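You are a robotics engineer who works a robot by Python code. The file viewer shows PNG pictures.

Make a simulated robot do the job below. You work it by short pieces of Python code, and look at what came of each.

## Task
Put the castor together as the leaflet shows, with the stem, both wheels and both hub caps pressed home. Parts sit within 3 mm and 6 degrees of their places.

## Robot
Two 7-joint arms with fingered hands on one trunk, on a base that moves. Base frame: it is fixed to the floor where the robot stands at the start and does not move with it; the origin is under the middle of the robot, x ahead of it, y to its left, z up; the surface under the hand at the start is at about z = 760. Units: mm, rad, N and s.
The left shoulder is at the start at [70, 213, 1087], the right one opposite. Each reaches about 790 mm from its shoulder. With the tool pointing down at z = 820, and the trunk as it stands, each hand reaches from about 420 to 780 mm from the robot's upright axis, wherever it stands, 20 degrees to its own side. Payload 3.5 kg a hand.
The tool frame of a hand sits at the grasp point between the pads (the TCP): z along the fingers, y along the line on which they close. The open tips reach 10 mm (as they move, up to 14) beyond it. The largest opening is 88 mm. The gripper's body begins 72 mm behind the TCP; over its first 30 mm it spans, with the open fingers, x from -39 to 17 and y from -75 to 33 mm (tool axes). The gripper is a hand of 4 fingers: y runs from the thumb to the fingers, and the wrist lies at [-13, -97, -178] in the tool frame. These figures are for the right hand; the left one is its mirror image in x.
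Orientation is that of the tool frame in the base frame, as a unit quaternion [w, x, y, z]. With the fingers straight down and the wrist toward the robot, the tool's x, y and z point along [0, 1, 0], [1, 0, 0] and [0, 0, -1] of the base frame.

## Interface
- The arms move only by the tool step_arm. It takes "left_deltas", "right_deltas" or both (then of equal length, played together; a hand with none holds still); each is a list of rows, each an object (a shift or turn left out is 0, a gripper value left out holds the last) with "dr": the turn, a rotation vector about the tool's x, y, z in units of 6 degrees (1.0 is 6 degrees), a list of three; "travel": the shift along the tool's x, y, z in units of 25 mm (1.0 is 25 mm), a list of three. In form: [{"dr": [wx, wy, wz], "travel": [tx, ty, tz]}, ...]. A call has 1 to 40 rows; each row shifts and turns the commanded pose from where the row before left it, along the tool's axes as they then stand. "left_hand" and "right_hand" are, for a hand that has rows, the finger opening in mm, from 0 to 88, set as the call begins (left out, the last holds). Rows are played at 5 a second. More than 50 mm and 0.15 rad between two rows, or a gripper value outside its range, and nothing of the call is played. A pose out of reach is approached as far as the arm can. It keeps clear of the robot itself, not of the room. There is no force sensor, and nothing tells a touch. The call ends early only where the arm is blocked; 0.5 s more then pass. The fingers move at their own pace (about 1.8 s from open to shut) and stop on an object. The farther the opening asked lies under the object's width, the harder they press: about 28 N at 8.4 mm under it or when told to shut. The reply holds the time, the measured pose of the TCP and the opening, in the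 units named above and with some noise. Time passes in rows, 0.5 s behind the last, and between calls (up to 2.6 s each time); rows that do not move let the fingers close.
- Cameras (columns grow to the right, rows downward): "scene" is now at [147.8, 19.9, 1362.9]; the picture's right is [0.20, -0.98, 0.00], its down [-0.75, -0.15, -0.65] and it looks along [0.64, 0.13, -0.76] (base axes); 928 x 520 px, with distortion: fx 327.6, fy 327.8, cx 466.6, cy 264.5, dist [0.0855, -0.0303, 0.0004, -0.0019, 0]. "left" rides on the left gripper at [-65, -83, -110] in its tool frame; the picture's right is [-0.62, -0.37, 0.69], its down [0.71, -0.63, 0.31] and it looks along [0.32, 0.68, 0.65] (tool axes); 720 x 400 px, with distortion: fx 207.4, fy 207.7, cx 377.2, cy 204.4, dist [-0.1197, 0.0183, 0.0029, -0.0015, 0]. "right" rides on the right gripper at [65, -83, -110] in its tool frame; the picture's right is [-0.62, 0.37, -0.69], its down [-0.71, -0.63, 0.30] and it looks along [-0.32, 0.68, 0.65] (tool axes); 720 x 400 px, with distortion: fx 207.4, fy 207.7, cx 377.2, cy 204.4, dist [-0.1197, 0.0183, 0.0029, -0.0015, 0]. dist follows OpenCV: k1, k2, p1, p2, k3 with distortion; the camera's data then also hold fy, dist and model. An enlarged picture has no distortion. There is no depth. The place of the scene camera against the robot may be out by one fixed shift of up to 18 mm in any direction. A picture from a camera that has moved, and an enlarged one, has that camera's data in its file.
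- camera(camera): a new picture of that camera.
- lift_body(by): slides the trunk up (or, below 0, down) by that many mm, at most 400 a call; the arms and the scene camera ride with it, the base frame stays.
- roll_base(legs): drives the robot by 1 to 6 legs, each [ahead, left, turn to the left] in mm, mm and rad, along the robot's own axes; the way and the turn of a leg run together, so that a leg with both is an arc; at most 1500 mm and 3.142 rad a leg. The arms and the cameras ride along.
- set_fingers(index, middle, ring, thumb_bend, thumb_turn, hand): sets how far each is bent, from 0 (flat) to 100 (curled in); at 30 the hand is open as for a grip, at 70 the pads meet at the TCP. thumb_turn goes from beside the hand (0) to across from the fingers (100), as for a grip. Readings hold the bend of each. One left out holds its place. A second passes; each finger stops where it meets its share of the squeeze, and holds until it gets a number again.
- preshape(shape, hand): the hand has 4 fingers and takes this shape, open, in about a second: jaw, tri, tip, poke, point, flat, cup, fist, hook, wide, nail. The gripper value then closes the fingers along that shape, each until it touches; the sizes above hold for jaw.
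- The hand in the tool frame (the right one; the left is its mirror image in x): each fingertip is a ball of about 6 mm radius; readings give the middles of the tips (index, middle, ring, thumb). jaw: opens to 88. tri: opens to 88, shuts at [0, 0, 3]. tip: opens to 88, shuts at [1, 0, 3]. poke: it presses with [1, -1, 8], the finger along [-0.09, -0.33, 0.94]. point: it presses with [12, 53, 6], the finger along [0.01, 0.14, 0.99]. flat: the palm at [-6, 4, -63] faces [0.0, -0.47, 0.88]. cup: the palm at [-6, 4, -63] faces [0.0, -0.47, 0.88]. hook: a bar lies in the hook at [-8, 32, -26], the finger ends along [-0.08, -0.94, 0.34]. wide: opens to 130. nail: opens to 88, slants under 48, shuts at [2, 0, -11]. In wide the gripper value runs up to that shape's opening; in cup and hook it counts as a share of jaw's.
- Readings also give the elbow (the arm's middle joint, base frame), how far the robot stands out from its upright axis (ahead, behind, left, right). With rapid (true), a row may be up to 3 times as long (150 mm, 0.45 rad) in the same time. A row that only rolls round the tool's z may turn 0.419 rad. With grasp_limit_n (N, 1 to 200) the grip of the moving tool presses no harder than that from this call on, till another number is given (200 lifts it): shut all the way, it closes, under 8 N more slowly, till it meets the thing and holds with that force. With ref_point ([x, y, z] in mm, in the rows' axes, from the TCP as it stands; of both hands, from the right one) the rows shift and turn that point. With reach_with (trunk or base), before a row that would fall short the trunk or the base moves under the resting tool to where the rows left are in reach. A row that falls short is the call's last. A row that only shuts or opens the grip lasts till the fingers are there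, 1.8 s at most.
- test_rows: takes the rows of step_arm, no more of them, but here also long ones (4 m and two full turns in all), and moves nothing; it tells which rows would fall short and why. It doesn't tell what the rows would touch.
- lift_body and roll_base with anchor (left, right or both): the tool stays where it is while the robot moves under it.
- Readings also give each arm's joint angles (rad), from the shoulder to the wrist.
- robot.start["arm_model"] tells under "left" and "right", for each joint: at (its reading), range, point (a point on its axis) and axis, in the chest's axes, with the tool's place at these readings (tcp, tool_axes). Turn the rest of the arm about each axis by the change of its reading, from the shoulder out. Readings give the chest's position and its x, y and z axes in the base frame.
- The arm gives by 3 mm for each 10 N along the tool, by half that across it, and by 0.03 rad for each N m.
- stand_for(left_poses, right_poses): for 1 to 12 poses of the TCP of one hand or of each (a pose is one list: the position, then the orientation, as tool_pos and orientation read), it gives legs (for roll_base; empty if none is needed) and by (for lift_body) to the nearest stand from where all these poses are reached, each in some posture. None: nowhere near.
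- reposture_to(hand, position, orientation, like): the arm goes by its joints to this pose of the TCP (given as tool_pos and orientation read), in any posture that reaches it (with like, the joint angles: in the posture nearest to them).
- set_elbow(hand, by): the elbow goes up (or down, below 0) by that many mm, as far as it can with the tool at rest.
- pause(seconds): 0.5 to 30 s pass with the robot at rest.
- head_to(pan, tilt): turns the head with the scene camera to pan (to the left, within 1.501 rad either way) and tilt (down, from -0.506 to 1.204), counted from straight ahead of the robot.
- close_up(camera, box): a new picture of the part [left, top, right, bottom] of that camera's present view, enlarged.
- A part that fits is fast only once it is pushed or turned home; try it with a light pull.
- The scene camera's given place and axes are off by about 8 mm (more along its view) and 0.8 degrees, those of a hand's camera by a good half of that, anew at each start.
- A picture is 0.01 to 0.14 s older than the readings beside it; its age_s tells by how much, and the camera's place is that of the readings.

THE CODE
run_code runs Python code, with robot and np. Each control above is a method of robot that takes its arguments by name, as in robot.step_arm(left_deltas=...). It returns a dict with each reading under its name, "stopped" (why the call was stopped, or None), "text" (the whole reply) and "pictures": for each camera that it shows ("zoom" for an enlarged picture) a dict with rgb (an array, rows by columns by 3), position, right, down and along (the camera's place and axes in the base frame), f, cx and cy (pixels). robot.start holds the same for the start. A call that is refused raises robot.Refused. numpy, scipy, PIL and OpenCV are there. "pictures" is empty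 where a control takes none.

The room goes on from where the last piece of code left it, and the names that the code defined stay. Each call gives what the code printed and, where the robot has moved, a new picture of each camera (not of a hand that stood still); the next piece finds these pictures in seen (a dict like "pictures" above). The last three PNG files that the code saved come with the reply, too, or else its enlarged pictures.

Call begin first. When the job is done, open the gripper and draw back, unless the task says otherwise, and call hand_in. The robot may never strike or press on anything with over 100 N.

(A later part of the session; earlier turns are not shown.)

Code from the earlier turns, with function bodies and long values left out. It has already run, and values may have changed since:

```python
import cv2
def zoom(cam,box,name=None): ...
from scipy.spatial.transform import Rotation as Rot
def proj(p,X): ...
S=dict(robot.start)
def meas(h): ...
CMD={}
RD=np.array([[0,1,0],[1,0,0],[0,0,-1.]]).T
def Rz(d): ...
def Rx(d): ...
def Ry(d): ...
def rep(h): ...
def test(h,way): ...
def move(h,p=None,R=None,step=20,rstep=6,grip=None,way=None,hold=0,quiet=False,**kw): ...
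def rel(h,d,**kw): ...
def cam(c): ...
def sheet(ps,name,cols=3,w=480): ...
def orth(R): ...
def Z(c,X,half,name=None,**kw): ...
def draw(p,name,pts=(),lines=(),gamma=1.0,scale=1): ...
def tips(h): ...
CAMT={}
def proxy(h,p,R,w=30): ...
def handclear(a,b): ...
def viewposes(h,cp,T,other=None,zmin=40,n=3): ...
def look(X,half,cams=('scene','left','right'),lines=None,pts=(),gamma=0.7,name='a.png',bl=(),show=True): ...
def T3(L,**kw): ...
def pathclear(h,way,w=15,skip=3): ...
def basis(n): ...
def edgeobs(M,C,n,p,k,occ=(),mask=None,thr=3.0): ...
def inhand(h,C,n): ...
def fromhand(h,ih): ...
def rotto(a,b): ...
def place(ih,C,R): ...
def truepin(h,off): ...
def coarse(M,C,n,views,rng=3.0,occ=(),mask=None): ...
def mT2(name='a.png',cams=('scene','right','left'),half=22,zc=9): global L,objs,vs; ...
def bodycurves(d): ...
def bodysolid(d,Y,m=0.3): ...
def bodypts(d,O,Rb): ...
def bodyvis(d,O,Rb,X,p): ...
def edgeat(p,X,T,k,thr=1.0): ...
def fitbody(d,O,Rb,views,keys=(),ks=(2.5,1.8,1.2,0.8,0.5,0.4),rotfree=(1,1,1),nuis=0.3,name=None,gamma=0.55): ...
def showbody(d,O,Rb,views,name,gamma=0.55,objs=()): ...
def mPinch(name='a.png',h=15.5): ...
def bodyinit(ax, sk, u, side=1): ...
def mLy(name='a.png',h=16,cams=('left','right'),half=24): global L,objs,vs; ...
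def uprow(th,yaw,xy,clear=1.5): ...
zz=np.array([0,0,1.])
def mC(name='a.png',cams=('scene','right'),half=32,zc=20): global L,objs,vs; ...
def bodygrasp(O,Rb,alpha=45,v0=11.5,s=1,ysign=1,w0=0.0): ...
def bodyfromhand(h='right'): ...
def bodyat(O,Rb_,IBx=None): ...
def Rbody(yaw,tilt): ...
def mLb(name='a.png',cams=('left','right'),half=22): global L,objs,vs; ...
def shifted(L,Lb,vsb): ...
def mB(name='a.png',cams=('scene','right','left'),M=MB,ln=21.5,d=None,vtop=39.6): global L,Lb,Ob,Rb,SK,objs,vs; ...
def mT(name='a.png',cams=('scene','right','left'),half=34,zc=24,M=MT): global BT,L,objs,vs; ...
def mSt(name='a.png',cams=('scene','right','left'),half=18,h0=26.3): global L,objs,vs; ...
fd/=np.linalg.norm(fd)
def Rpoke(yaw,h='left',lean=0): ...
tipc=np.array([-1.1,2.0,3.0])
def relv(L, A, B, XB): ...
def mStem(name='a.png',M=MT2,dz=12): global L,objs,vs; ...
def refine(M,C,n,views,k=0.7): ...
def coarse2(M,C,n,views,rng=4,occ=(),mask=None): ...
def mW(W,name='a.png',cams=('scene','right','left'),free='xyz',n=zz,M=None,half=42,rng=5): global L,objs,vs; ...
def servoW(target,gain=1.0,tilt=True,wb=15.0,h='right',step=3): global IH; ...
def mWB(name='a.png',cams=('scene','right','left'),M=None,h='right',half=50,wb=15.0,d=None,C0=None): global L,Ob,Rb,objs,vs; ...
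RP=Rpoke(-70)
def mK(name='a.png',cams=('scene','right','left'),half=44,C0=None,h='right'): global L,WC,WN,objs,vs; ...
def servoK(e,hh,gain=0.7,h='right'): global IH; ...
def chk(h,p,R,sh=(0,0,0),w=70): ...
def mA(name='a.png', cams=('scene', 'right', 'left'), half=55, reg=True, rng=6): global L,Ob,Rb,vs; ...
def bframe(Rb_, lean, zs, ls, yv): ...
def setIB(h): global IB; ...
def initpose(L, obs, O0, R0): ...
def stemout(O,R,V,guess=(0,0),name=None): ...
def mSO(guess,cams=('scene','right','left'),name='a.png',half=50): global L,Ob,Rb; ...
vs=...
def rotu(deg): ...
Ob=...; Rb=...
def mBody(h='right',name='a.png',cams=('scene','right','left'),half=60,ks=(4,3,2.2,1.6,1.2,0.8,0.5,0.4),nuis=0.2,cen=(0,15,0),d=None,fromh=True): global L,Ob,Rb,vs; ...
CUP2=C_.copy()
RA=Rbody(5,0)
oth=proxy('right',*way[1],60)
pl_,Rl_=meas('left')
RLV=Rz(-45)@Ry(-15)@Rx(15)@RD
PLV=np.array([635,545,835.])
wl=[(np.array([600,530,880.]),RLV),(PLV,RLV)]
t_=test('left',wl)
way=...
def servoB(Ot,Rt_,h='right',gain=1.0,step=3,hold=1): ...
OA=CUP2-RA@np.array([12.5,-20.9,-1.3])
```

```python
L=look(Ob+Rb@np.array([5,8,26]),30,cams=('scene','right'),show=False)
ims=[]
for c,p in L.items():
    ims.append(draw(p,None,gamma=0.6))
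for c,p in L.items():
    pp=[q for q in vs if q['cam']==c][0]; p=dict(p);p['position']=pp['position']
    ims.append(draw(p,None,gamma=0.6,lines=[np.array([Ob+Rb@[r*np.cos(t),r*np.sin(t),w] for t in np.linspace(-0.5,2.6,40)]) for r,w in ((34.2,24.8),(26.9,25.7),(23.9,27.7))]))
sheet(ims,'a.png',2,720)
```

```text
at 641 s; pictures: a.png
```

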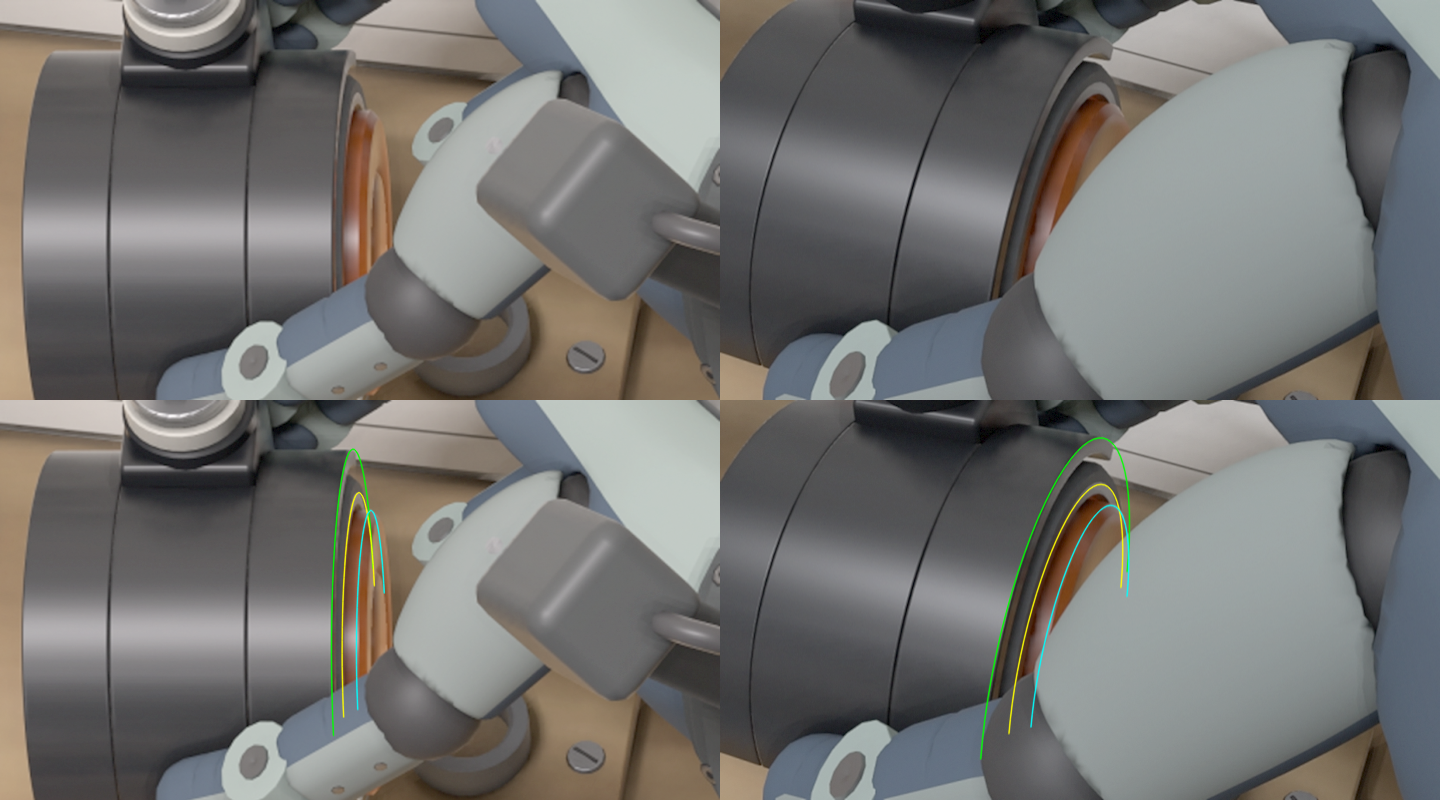

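```python
servoB(OA+[-0.3,-0.3,-0.6],RA,step=1.5,hold=2)
mBody(cen=(5,0,0),half=50); setIB('right')
print('cup in body',Rb.T@(CUP2-Ob))
print(RP.round(2),Rpoke(-70).round(2),tipc,fd,S['left_fingertips'],S['left_bend'])
```

```text
shift [ 0.3  1.3 -4.4] turn [-0.1 -0.4 -0.1]
right pos [622.1 430.  812.9] err [ 1.066 -0.738  4.499] roterr(base,deg) [ 0.31 -0.17 -0.22] w 59.7
body O [623.03 432.57 803.43] u [0.996 0.086 0.019] v [-0.019  0.003  1.   ] w [ 0.086 -0.996  0.005] inl 408 / 537 shifts [[0.3, -0.5, -0.0], [-0.7, 1.8, -0.0], [0.4, -1.2, 0.1]]
tips in body [[35.1, 13.5, -5.0], [34.9, 1.2, 3.3], [-3.8, 21.4, 59.8], [-38.0, 10.0, 0.8]]
in hand [-6.6  1.2  7.2] change [ 0.8  0.  -1.4] [-0.4  0.1  0.9]
cup in body [ 11.75  -23.537  -1.582]
[[ 0.94  0.34  0.03]
 [ 0.33 -0.88 -0.34]
 [-0.09  0.33 -0.94]] [[ 0.94  0.34  0.03]
 [ 0.33 -0.88 -0.34]
 [-0.09  0.33 -0.94]] [-1.1  2.   3. ] [ 0.09 -0.33  0.94] [[-1.9, -0.3, 2.8], [8.2, -2.7, -38.8], [21.3, -5.9, -47.6], [-4.6, -2.9, -33.9]] [71.0, 93.0, 95.0, 100.0, 100.0]
at 642 s; pictures: scene, a.png
```

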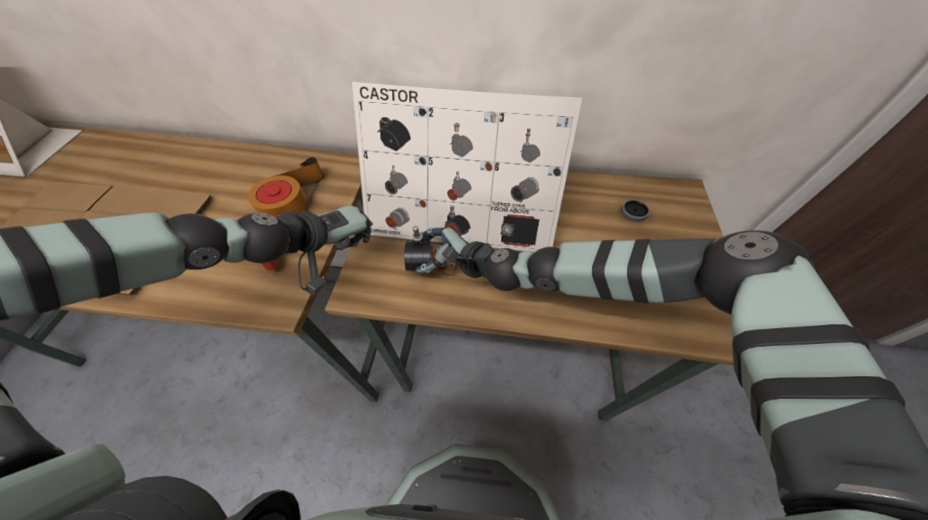

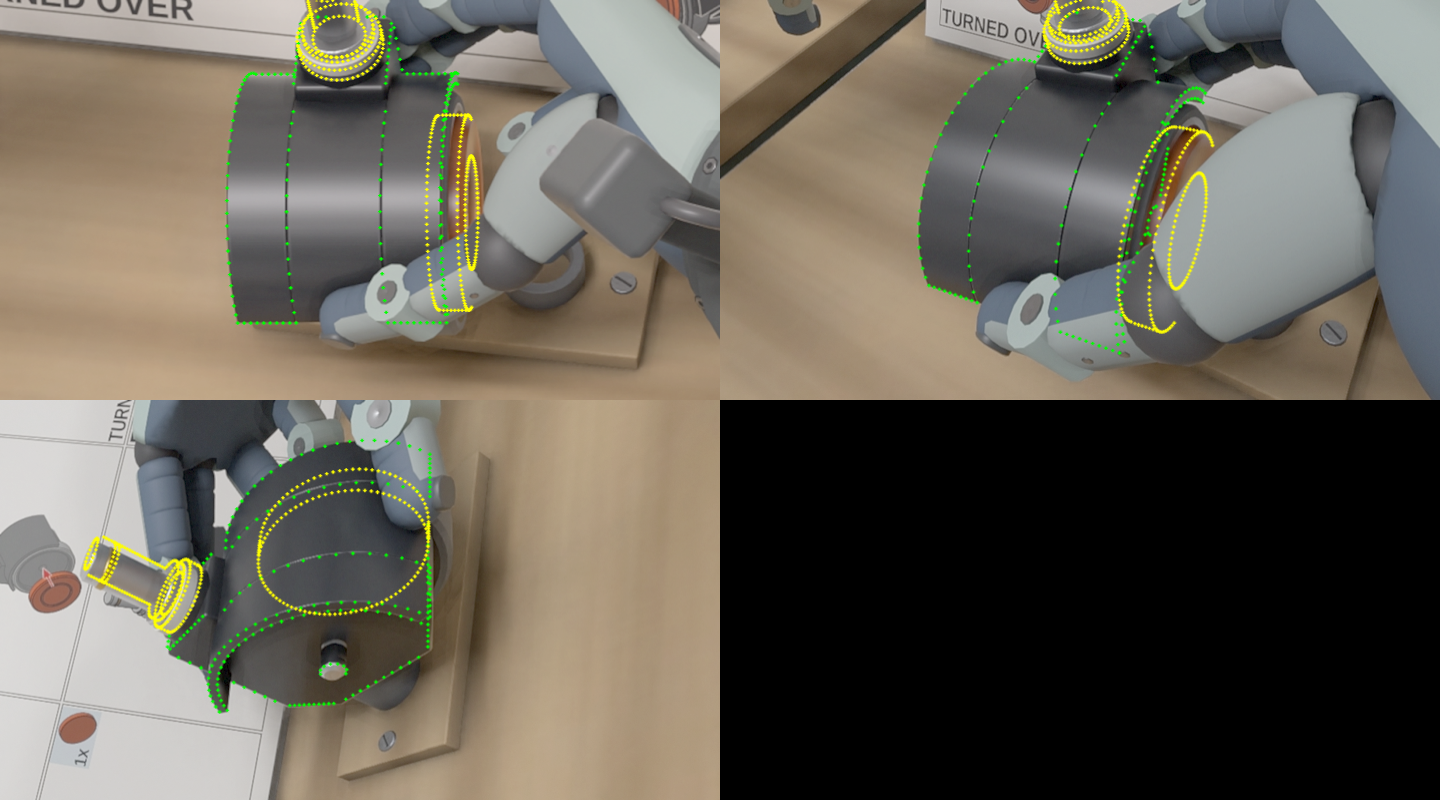

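```python
def axpix():
    p=Z('left',Ob+Rb@np.array([0,-10,-15]),22,minpx=12);return p
u_,v_=proj(cam('left'),Ob+Rb@np.array([0,-8,-15]))
BOXL=[int(u_-45),int(v_-25),int(u_+45),int(v_+25)]
def shot(c,box): return zoom(c,box)
a0=shot('left',BOXL)
rel('right',[0,0,-1.5],step=1,hold=2)
a1=shot('left',BOXL)
sheet([draw(a0,None,gamma=0.6),draw(a1,None,gamma=0.6)],'a.png',2,720)
def track(a,b,x,y,r=30):
    A=cv2.cvtColor(np.asarray(a['rgb']),cv2.COLOR_RGB2GRAY).astype('float32');B=cv2.cvtColor(np.asarray(b['rgb']),cv2.COLOR_RGB2GRAY).astype('float32')
    x,y=int(x),int(y);T=A[max(y-r,0):y+r,max(x-r,0):x+r];m=cv2.matchTemplate(B,T,cv2.TM_CCOEFF_NORMED);_,q,_,(i,j)=cv2.minMaxLoc(m)
    def sp(l,c,r_): return 0.5*(l-r_)/(l-2*c+r_)
    try: dx,dy=sp(m[j,i-1],m[j,i],m[j,i+1]),sp(m[j-1,i],m[j,i],m[j+1,i])
    except Exception: dx=dy=0
    return np.round([i+dx-max(x-r,0),j+dy-max(y-r,0),q],2)
x_,y_=proj(a0,Ob+Rb@np.array([0,0,-20]));print(x_,y_,track(a0,a1,x_,y_,40),'px/mm',a0['f']/np.linalg.norm(a0['position']-Ob))
```

```text
right pos [623.5 429.6 811.9] err [ 2.466 -1.138  4.999] roterr(base,deg) [ 0.46 -0.16 -0.04] w 62.5
292.88424282372296 221.88062474138445 [-1.65  3.71  1.  ] px/mm 7.373978048285202
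at 643 s; pictures: scene, a.png
```

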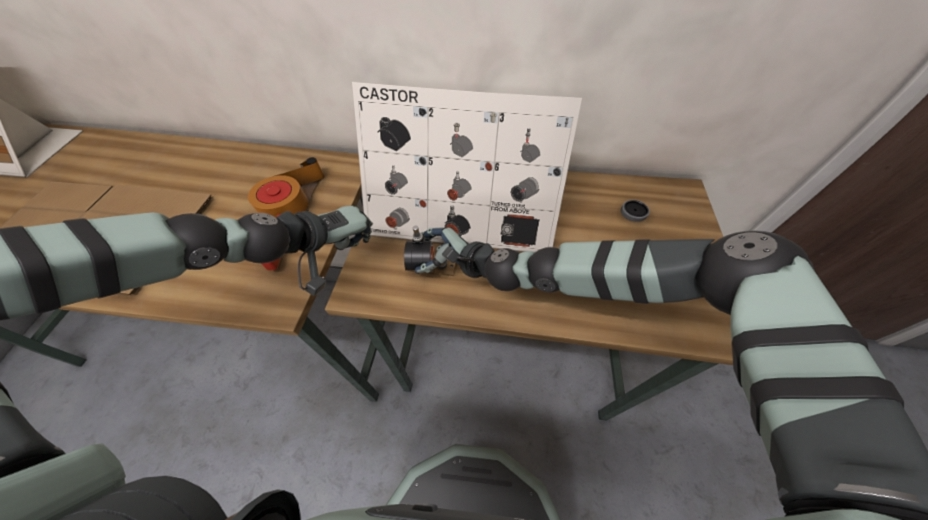

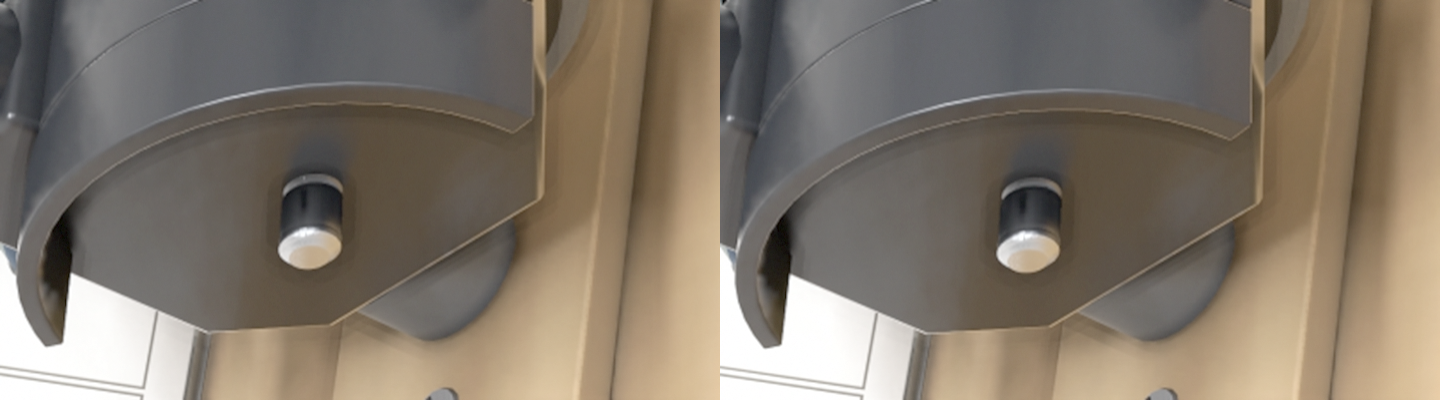

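```python
rel('right',[0,0,1.0],step=1,hold=1)
STP=Ob+Rb@np.array([20.7,69.5,0])
def tipat(X,R=None): R=RP if R is None else R; return np.array(X,float)-R@tipc
wl=[(np.array([610,530,900.]),RLV),(tipat(STP+[-10,30,45]),RP),(tipat(STP+[0,0,6+10]),RP)]
print(pathclear('left',wl,10,0));t_=test('left',wl);print(t_[:60])
print([handclear(proxy('right',*meas('right'),60),proxy('left',*w_,0)) for w_ in wl])
if t_.startswith('every'):
    move('left',way=wl,hold=1,grasp_limit_n=200)
    print(tips('left')[0],S['left_fingertips'])
    L=look(STP+[0,0,3],30,bl=['left'],pts=[STP])
```

```text
right pos [623.6 429.8 812.2] err [ 2.566 -0.938  4.299] roterr(base,deg) [ 0.24 -0.1  -0.18] w 62.7
[[60.0, 71.0], [125.0, 111.0], [116.0, 87.0]]
every row is in reach
left fingertips at the last pose, as n
[np.float64(117.57881768744204), np.float64(83.48183964839914), np.float64(41.231357870177774)]
left pos [642.1 436.2 892.6] err [-0.477 -1.514  1.23 ] roterr(base,deg) [-0.39  0.04 -0.11] w 0.1
[640.286 434.877 890.051] [[-1.9, -0.3, 2.8], [8.2, -2.7, -38.8], [21.3, -5.9, -47.6], [-4.6, -2.9, -33.9]]
at 647 s; pictures: scene, left, a.png
```

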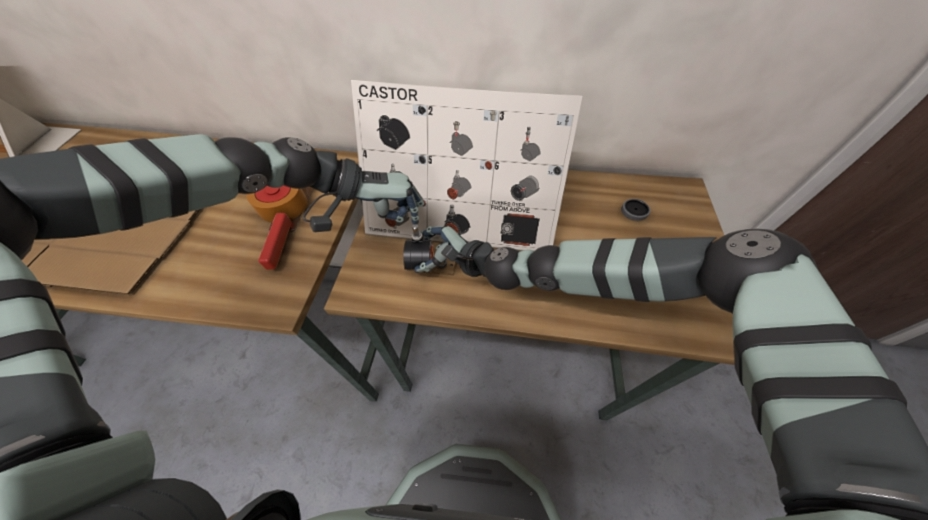

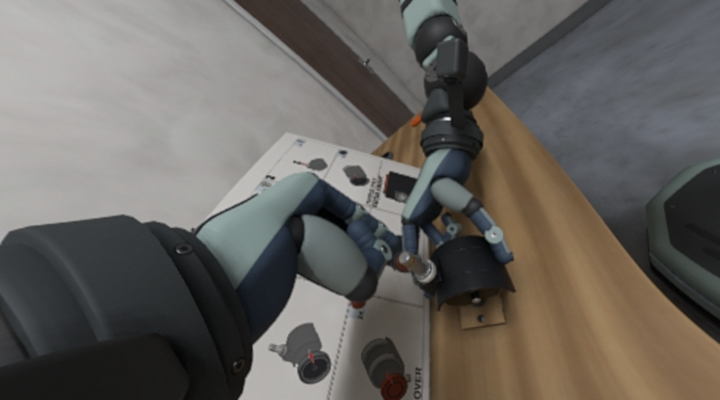

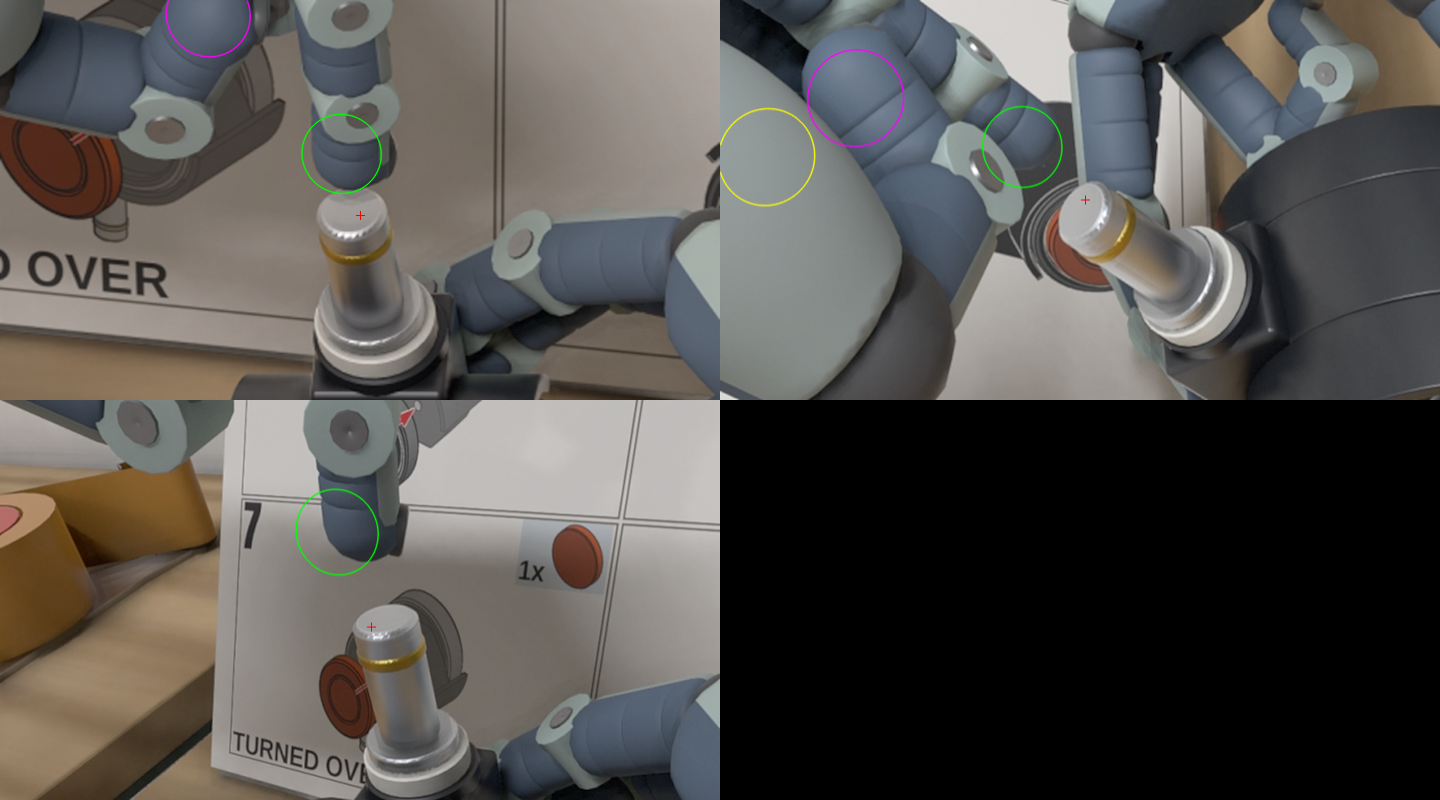

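```python
A={'scene':(350,154),'left':(1025,138),'right':(362,522)};B={'scene':(352,211),'left':(1085,208),'right':(387,618)}
print('finger - stem top',relv(L,A,B,STP))
print(T3(L,scene=(352,211),left=(1085,208),right=(387,618)))
print(S['right_fingertips'],S['right_gripper_width'])
mBody(cen=(10,20,0),half=55); setIB('right')
print('cup in body',Rb.T@(CUP2-Ob))
```

```text
finger - stem top [-3.112 -2.288 17.331]
[644.497 435.    872.268] [1.42 1.03 1.9 ]
[644.497 435.    872.268]
[[7.9, 36.1, 3.3], [-7.0, 36.0, 2.9], [-20.9, -3.9, -54.6], [0.5, -36.6, 2.6]] 62.3
body O [623.3  433.12 802.94] u [0.997 0.079 0.021] v [-0.02  -0.001  1.   ] w [ 0.079 -0.997  0.   ] inl 395 / 532 shifts [[0.3, -0.9, -0.0], [-0.9, 1.6, -0.2], [0.6, -0.7, 0.3]]
tips in body [[35.7, 13.9, -6.2], [35.5, 1.7, 2.2], [-2.6, 22.3, 58.9], [-37.0, 10.0, 0.1]]
in hand [-7.5  0.6  6.9] change [-0.9 -0.6 -0.3] [ 0.3 -0.5  0.2]
cup in body [ 11.403 -23.068  -1.044]
at 647 s; pictures: a.png
```

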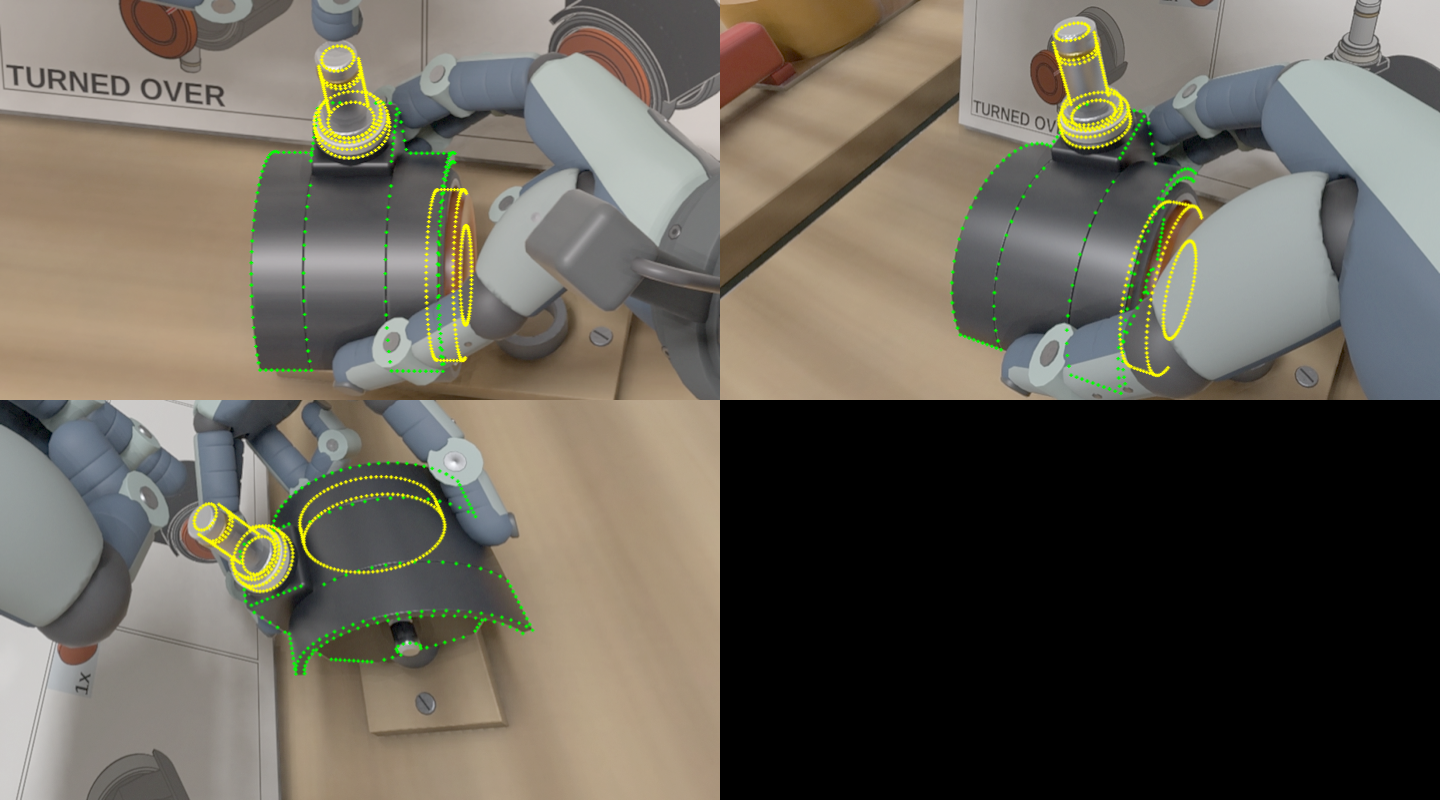

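```python
STP=np.array([644.0,435.0,872.5])
rel('left',[2.1,2.3,-9],step=3,hold=2)
L=look(STP+[0,0,3],18)
```

```text
left pos [643.7 436.3 883.3] err [-0.977 -3.714  0.93 ] roterr(base,deg) [-0.35 -0.07 -0.11] w 0.1
at 648 s; pictures: scene, left, a.png
```

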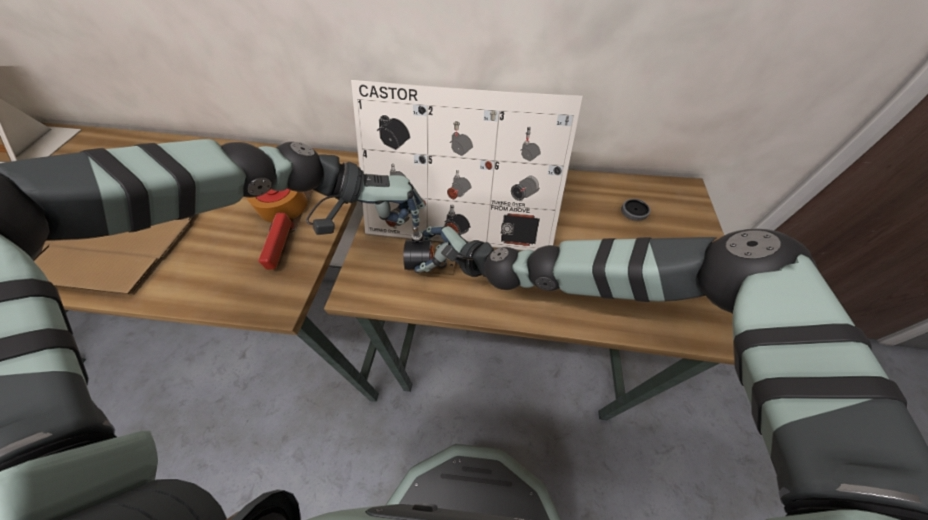

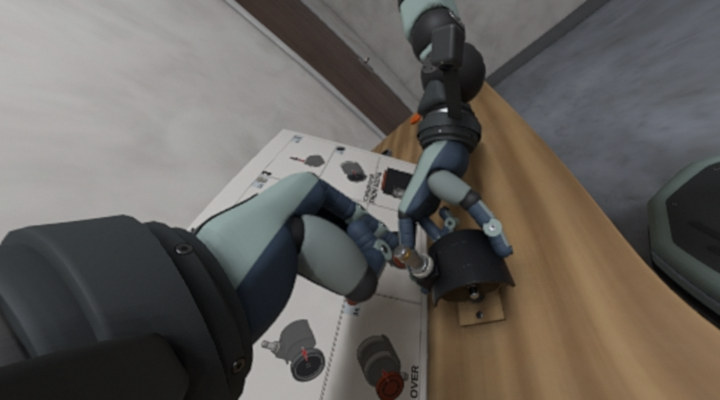

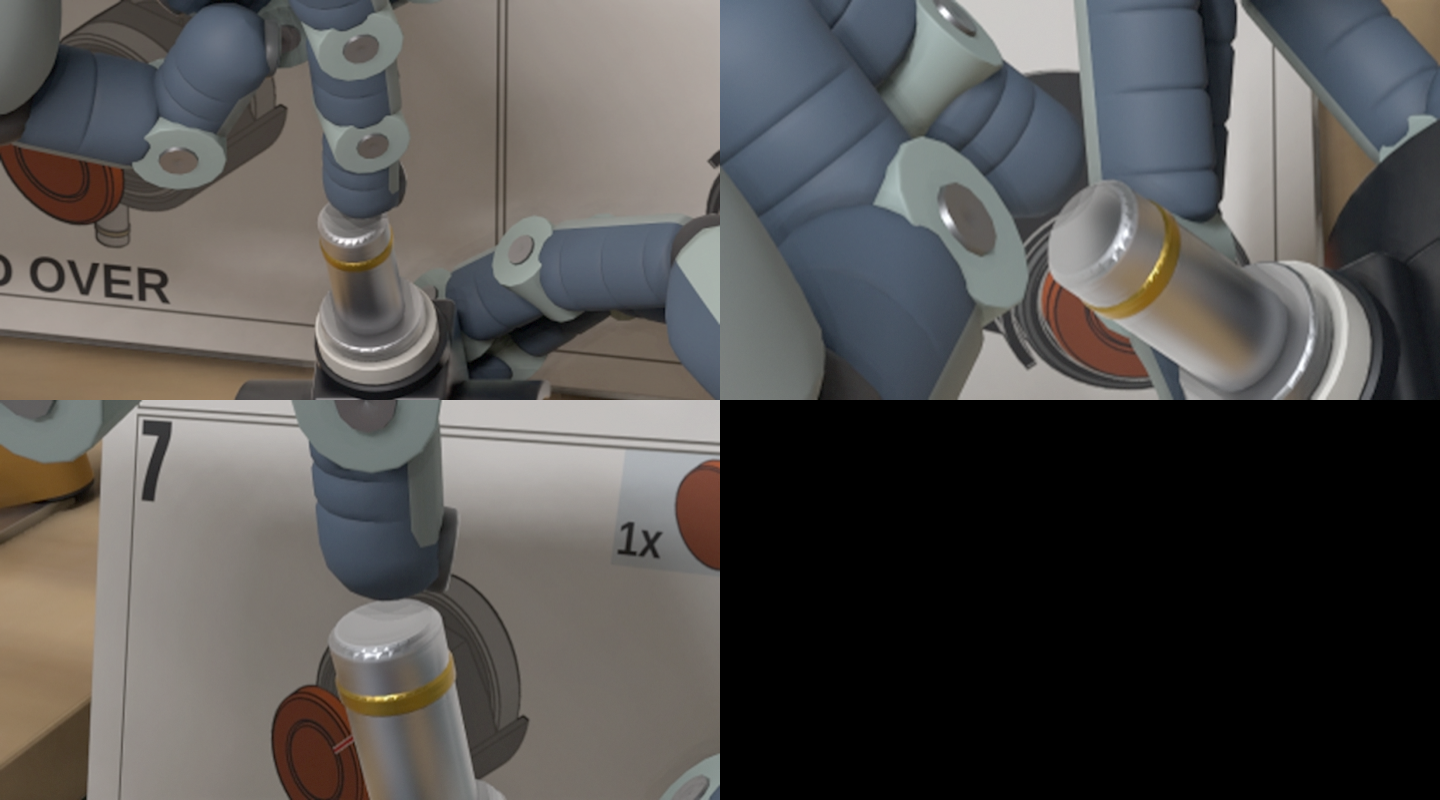

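```python
print(relv(L,{'scene':(360,183),'left':(1027,158),'right':(380,540)},{'scene':(354,222),'left':(1092,228),'right':(385,624)},STP))
def nudge(h,target,n=4,tol=0.5,gain=0.8,axes=(1,1,0)):
    for i in range(n):
        e=(np.array(target,float)-meas(h)[0])*axes
        if np.abs(e).max()<tol: break
        rel(h,gain*e,step=3,hold=2,quiet=True)
    rep(h)
nudge('left',[643.7,438.5,883])
L=look(STP+[0,0,3],18)
```

```text
[-0.327 -2.249  9.315]
left pos [643.5 439.7 884.6] err [-0.777 -1.354  2.23 ] roterr(base,deg) [-0.48 -0.07  0.02] w 0.1
at 651 s; pictures: scene, left, a.png
```

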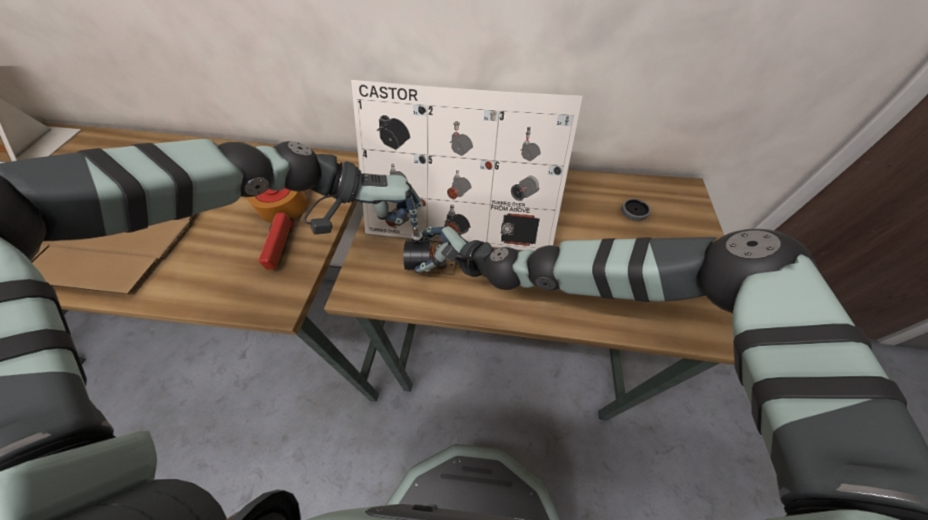

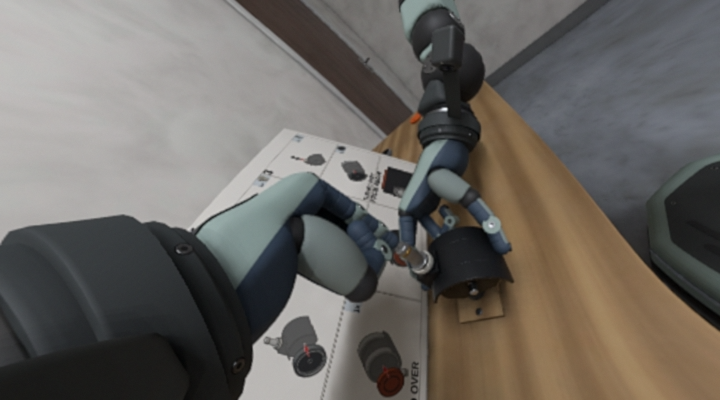

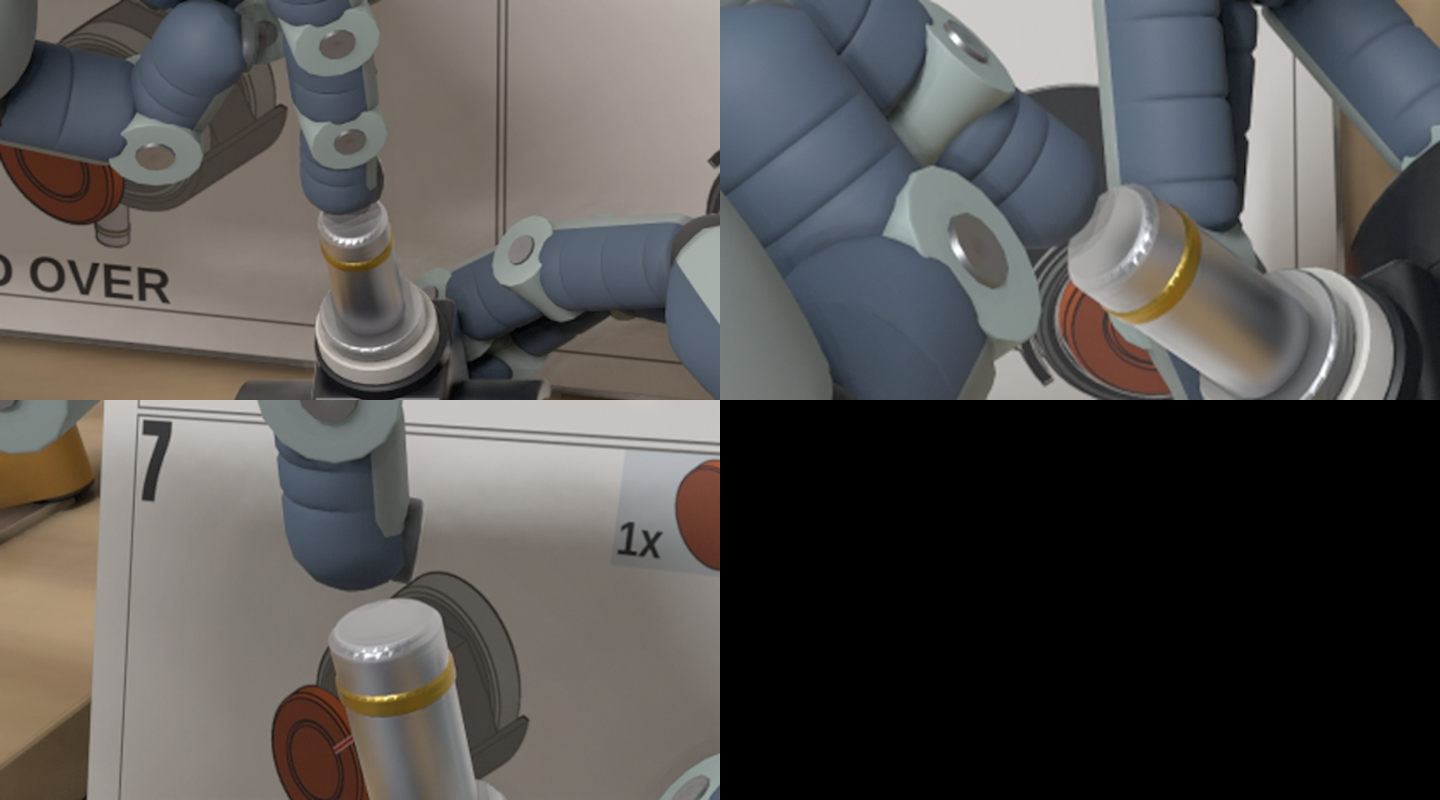

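```python
u_,v_=proj(cam('scene'),Ob+Rb@np.array([15,45,0]));BOXS=[int(u_-39),int(v_-22),int(u_+39),int(v_+22)]
u_,v_=proj(cam('right'),Ob+Rb@np.array([18,52,0]));BOXR=[int(u_-60),int(v_-33),int(u_+60),int(v_+33)]
def pshots(name='a.png'):
    a=shot('scene',BOXS);b=shot('right',BOXR);return a,b
PS=[pshots()]
hdir=np.r_[RP[:2,1],0];hdir/=np.linalg.norm(hdir)
def pstep(dz,comp=0.15,lat=(0,0)):
    rel('left',-dz*zz-comp*dz*hdir+np.r_[lat,0],step=1.5,hold=2,quiet=True,grasp_limit_n=200)
    p,R=meas('left');e=p-CMD['left'][0]
    print('tcp',p,'err',e.round(1),'F~',round((e[2]-1.0)/0.28),'tip',S['left_fingertips'][0],S['left_bend'][0],'rot',np.degrees(Rot.from_matrix(R@CMD['left'][1].T).as_rotvec()).round(1),'| R',meas('right')[0])
pstep(3.5,0,(0,-0.3));PS.append(pshots())
pstep(2.5);pstep(2.5);PS.append(pshots())
sheet([draw(q,None,gamma=0.7) for s in PS for q in s],'a.png',2,720)
```

```text
tcp [643.8 440.2 881.2] err [-0.5 -0.6  2.3] F~ 5 tip [-1.9, -0.3, 2.8] 71.0 rot [-0.5 -0.1  0. ] | R [622.8 431.4 813. ]
tcp [644.6 439.4 879. ] err [ 0.5 -1.7  2.6] F~ 6 tip [-2.0, 2.2, 3.4] 71.0 rot [-0.3 -0.2 -0.1] | R [623.  431.3 813. ]
tcp [644.2 440.3 879.2] err [ 0.2 -1.2  5.3] F~ 15 tip [-1.4, -0.2, 1.8] 71.0 rot [-0.5 -0.5 -0.1] | R [622.8 431.4 813.1]
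at 654 s; pictures: scene, left, a.png
```

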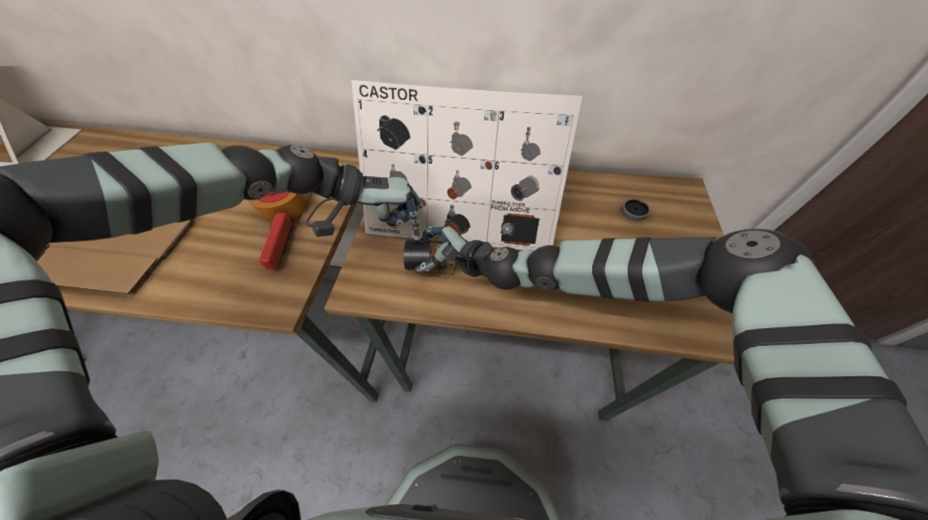

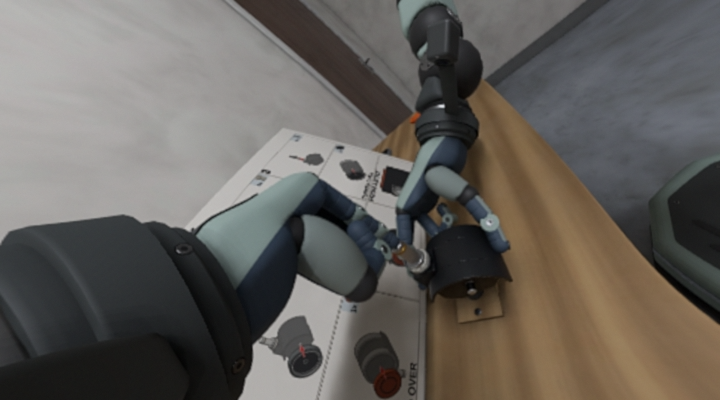

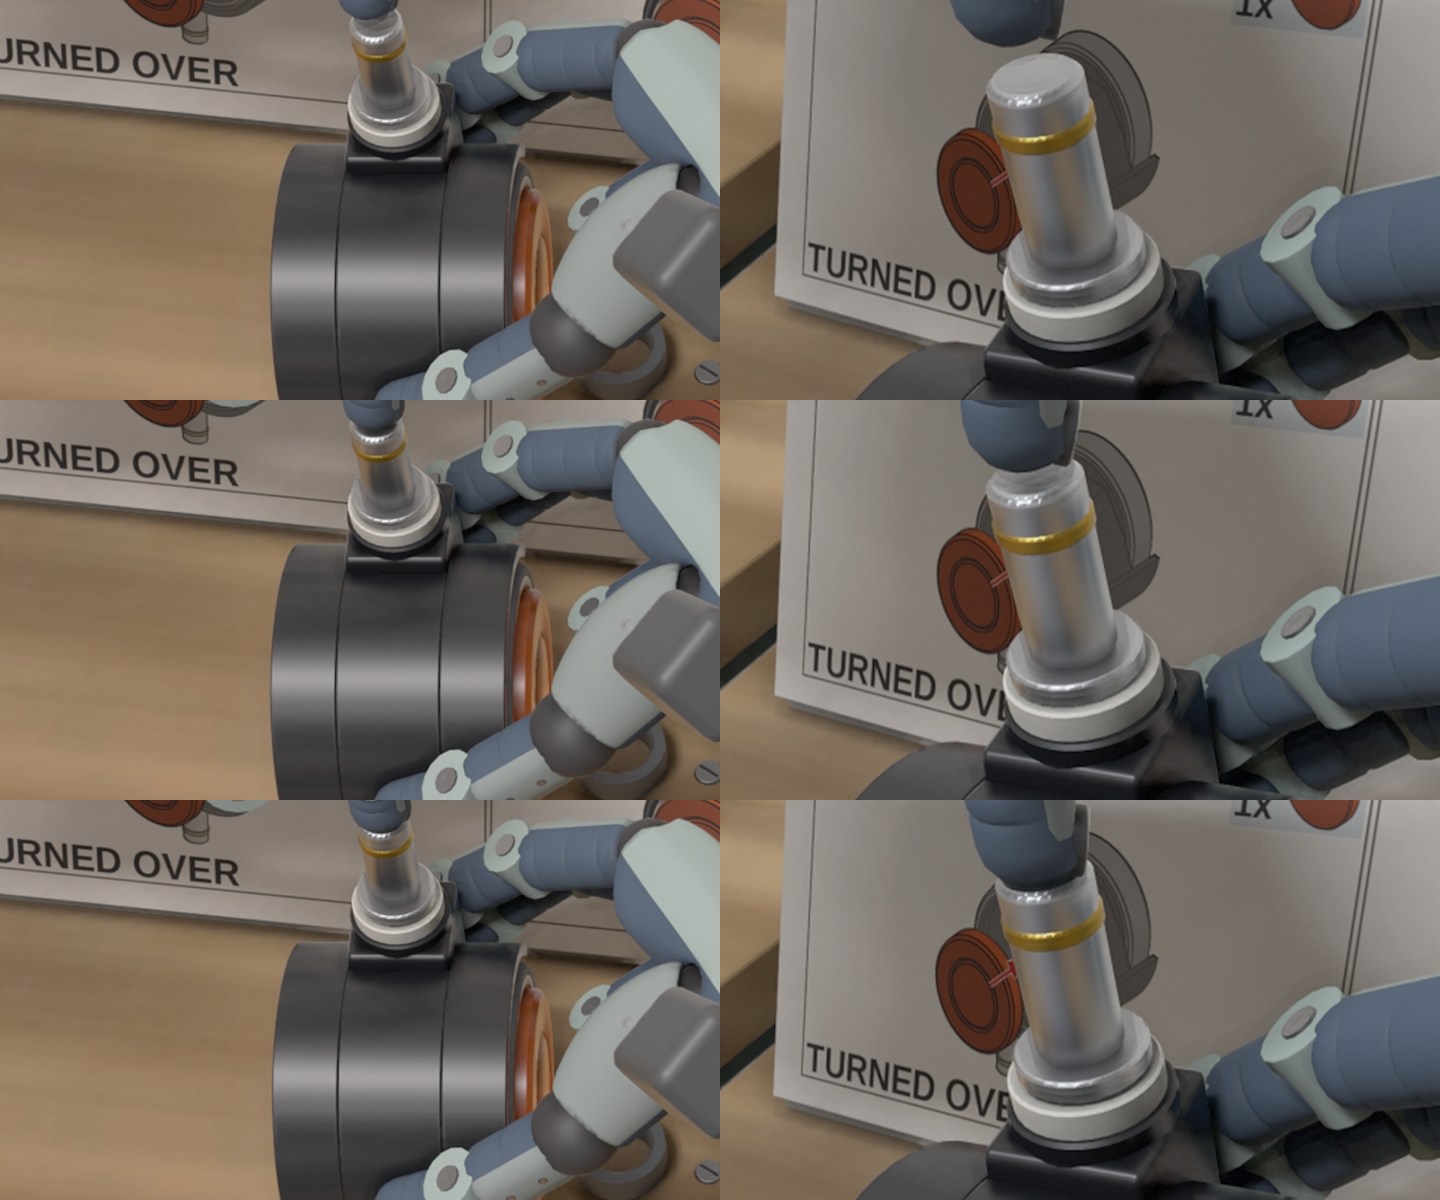

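```python
E0=2.2
def pstep(dz,comp=0.15,lat=(0,0)):
    rel('left',-dz*zz-comp*dz*hdir+np.r_[lat,0],step=1.5,hold=2,quiet=True,grasp_limit_n=200)
    p,R=meas('left');e=p-CMD['left'][0];F=(e[2]-E0)/0.28
    print('tcp',p,'err',e.round(1),'F~',round(F),'tip',S['left_fingertips'][0],S['left_bend'][0],'rot',np.degrees(Rot.from_matrix(R@CMD['left'][1].T).as_rotvec()).round(1),'| R',meas('right')[0]);return F
BOXS=[BOXS[0],BOXS[1]-6,BOXS[2],BOXS[3]-6];BOXR=[BOXR[0],BOXR[1]-10,BOXR[2],BOXR[3]-10]
PS=[pshots()]
pstep(2.5);PS.append(pshots())
pstep(2.5);pstep(2.0);PS.append(pshots())
sheet([draw(q,None,gamma=0.7) for s in PS for q in s],'a.png',2,720)
```

```text
tcp [644.9 437.9 878.9] err [ 1.  -3.9  7.5] F~ 19 tip [-3.0, -1.4, 1.3] 72.0 rot [-0.8 -0.5 -0.2] | R [622.5 431.5 813. ]
tcp [643.5 440.9 880.1] err [-0.2 -1.3 11.2] F~ 32 tip [-2.5, -5.4, 0.5] 73.0 rot [-0.7 -0.7 -0.3] | R [621.9 430.7 813. ]
tcp [645.1 438.7 880.2] err [ 1.5 -3.7 13.3] F~ 40 tip [-2.5, -5.4, 0.5] 73.0 rot [-0.8 -0.9 -0.2] | R [621.9 431.6 812.7]
at 658 s; pictures: scene, a.png
```

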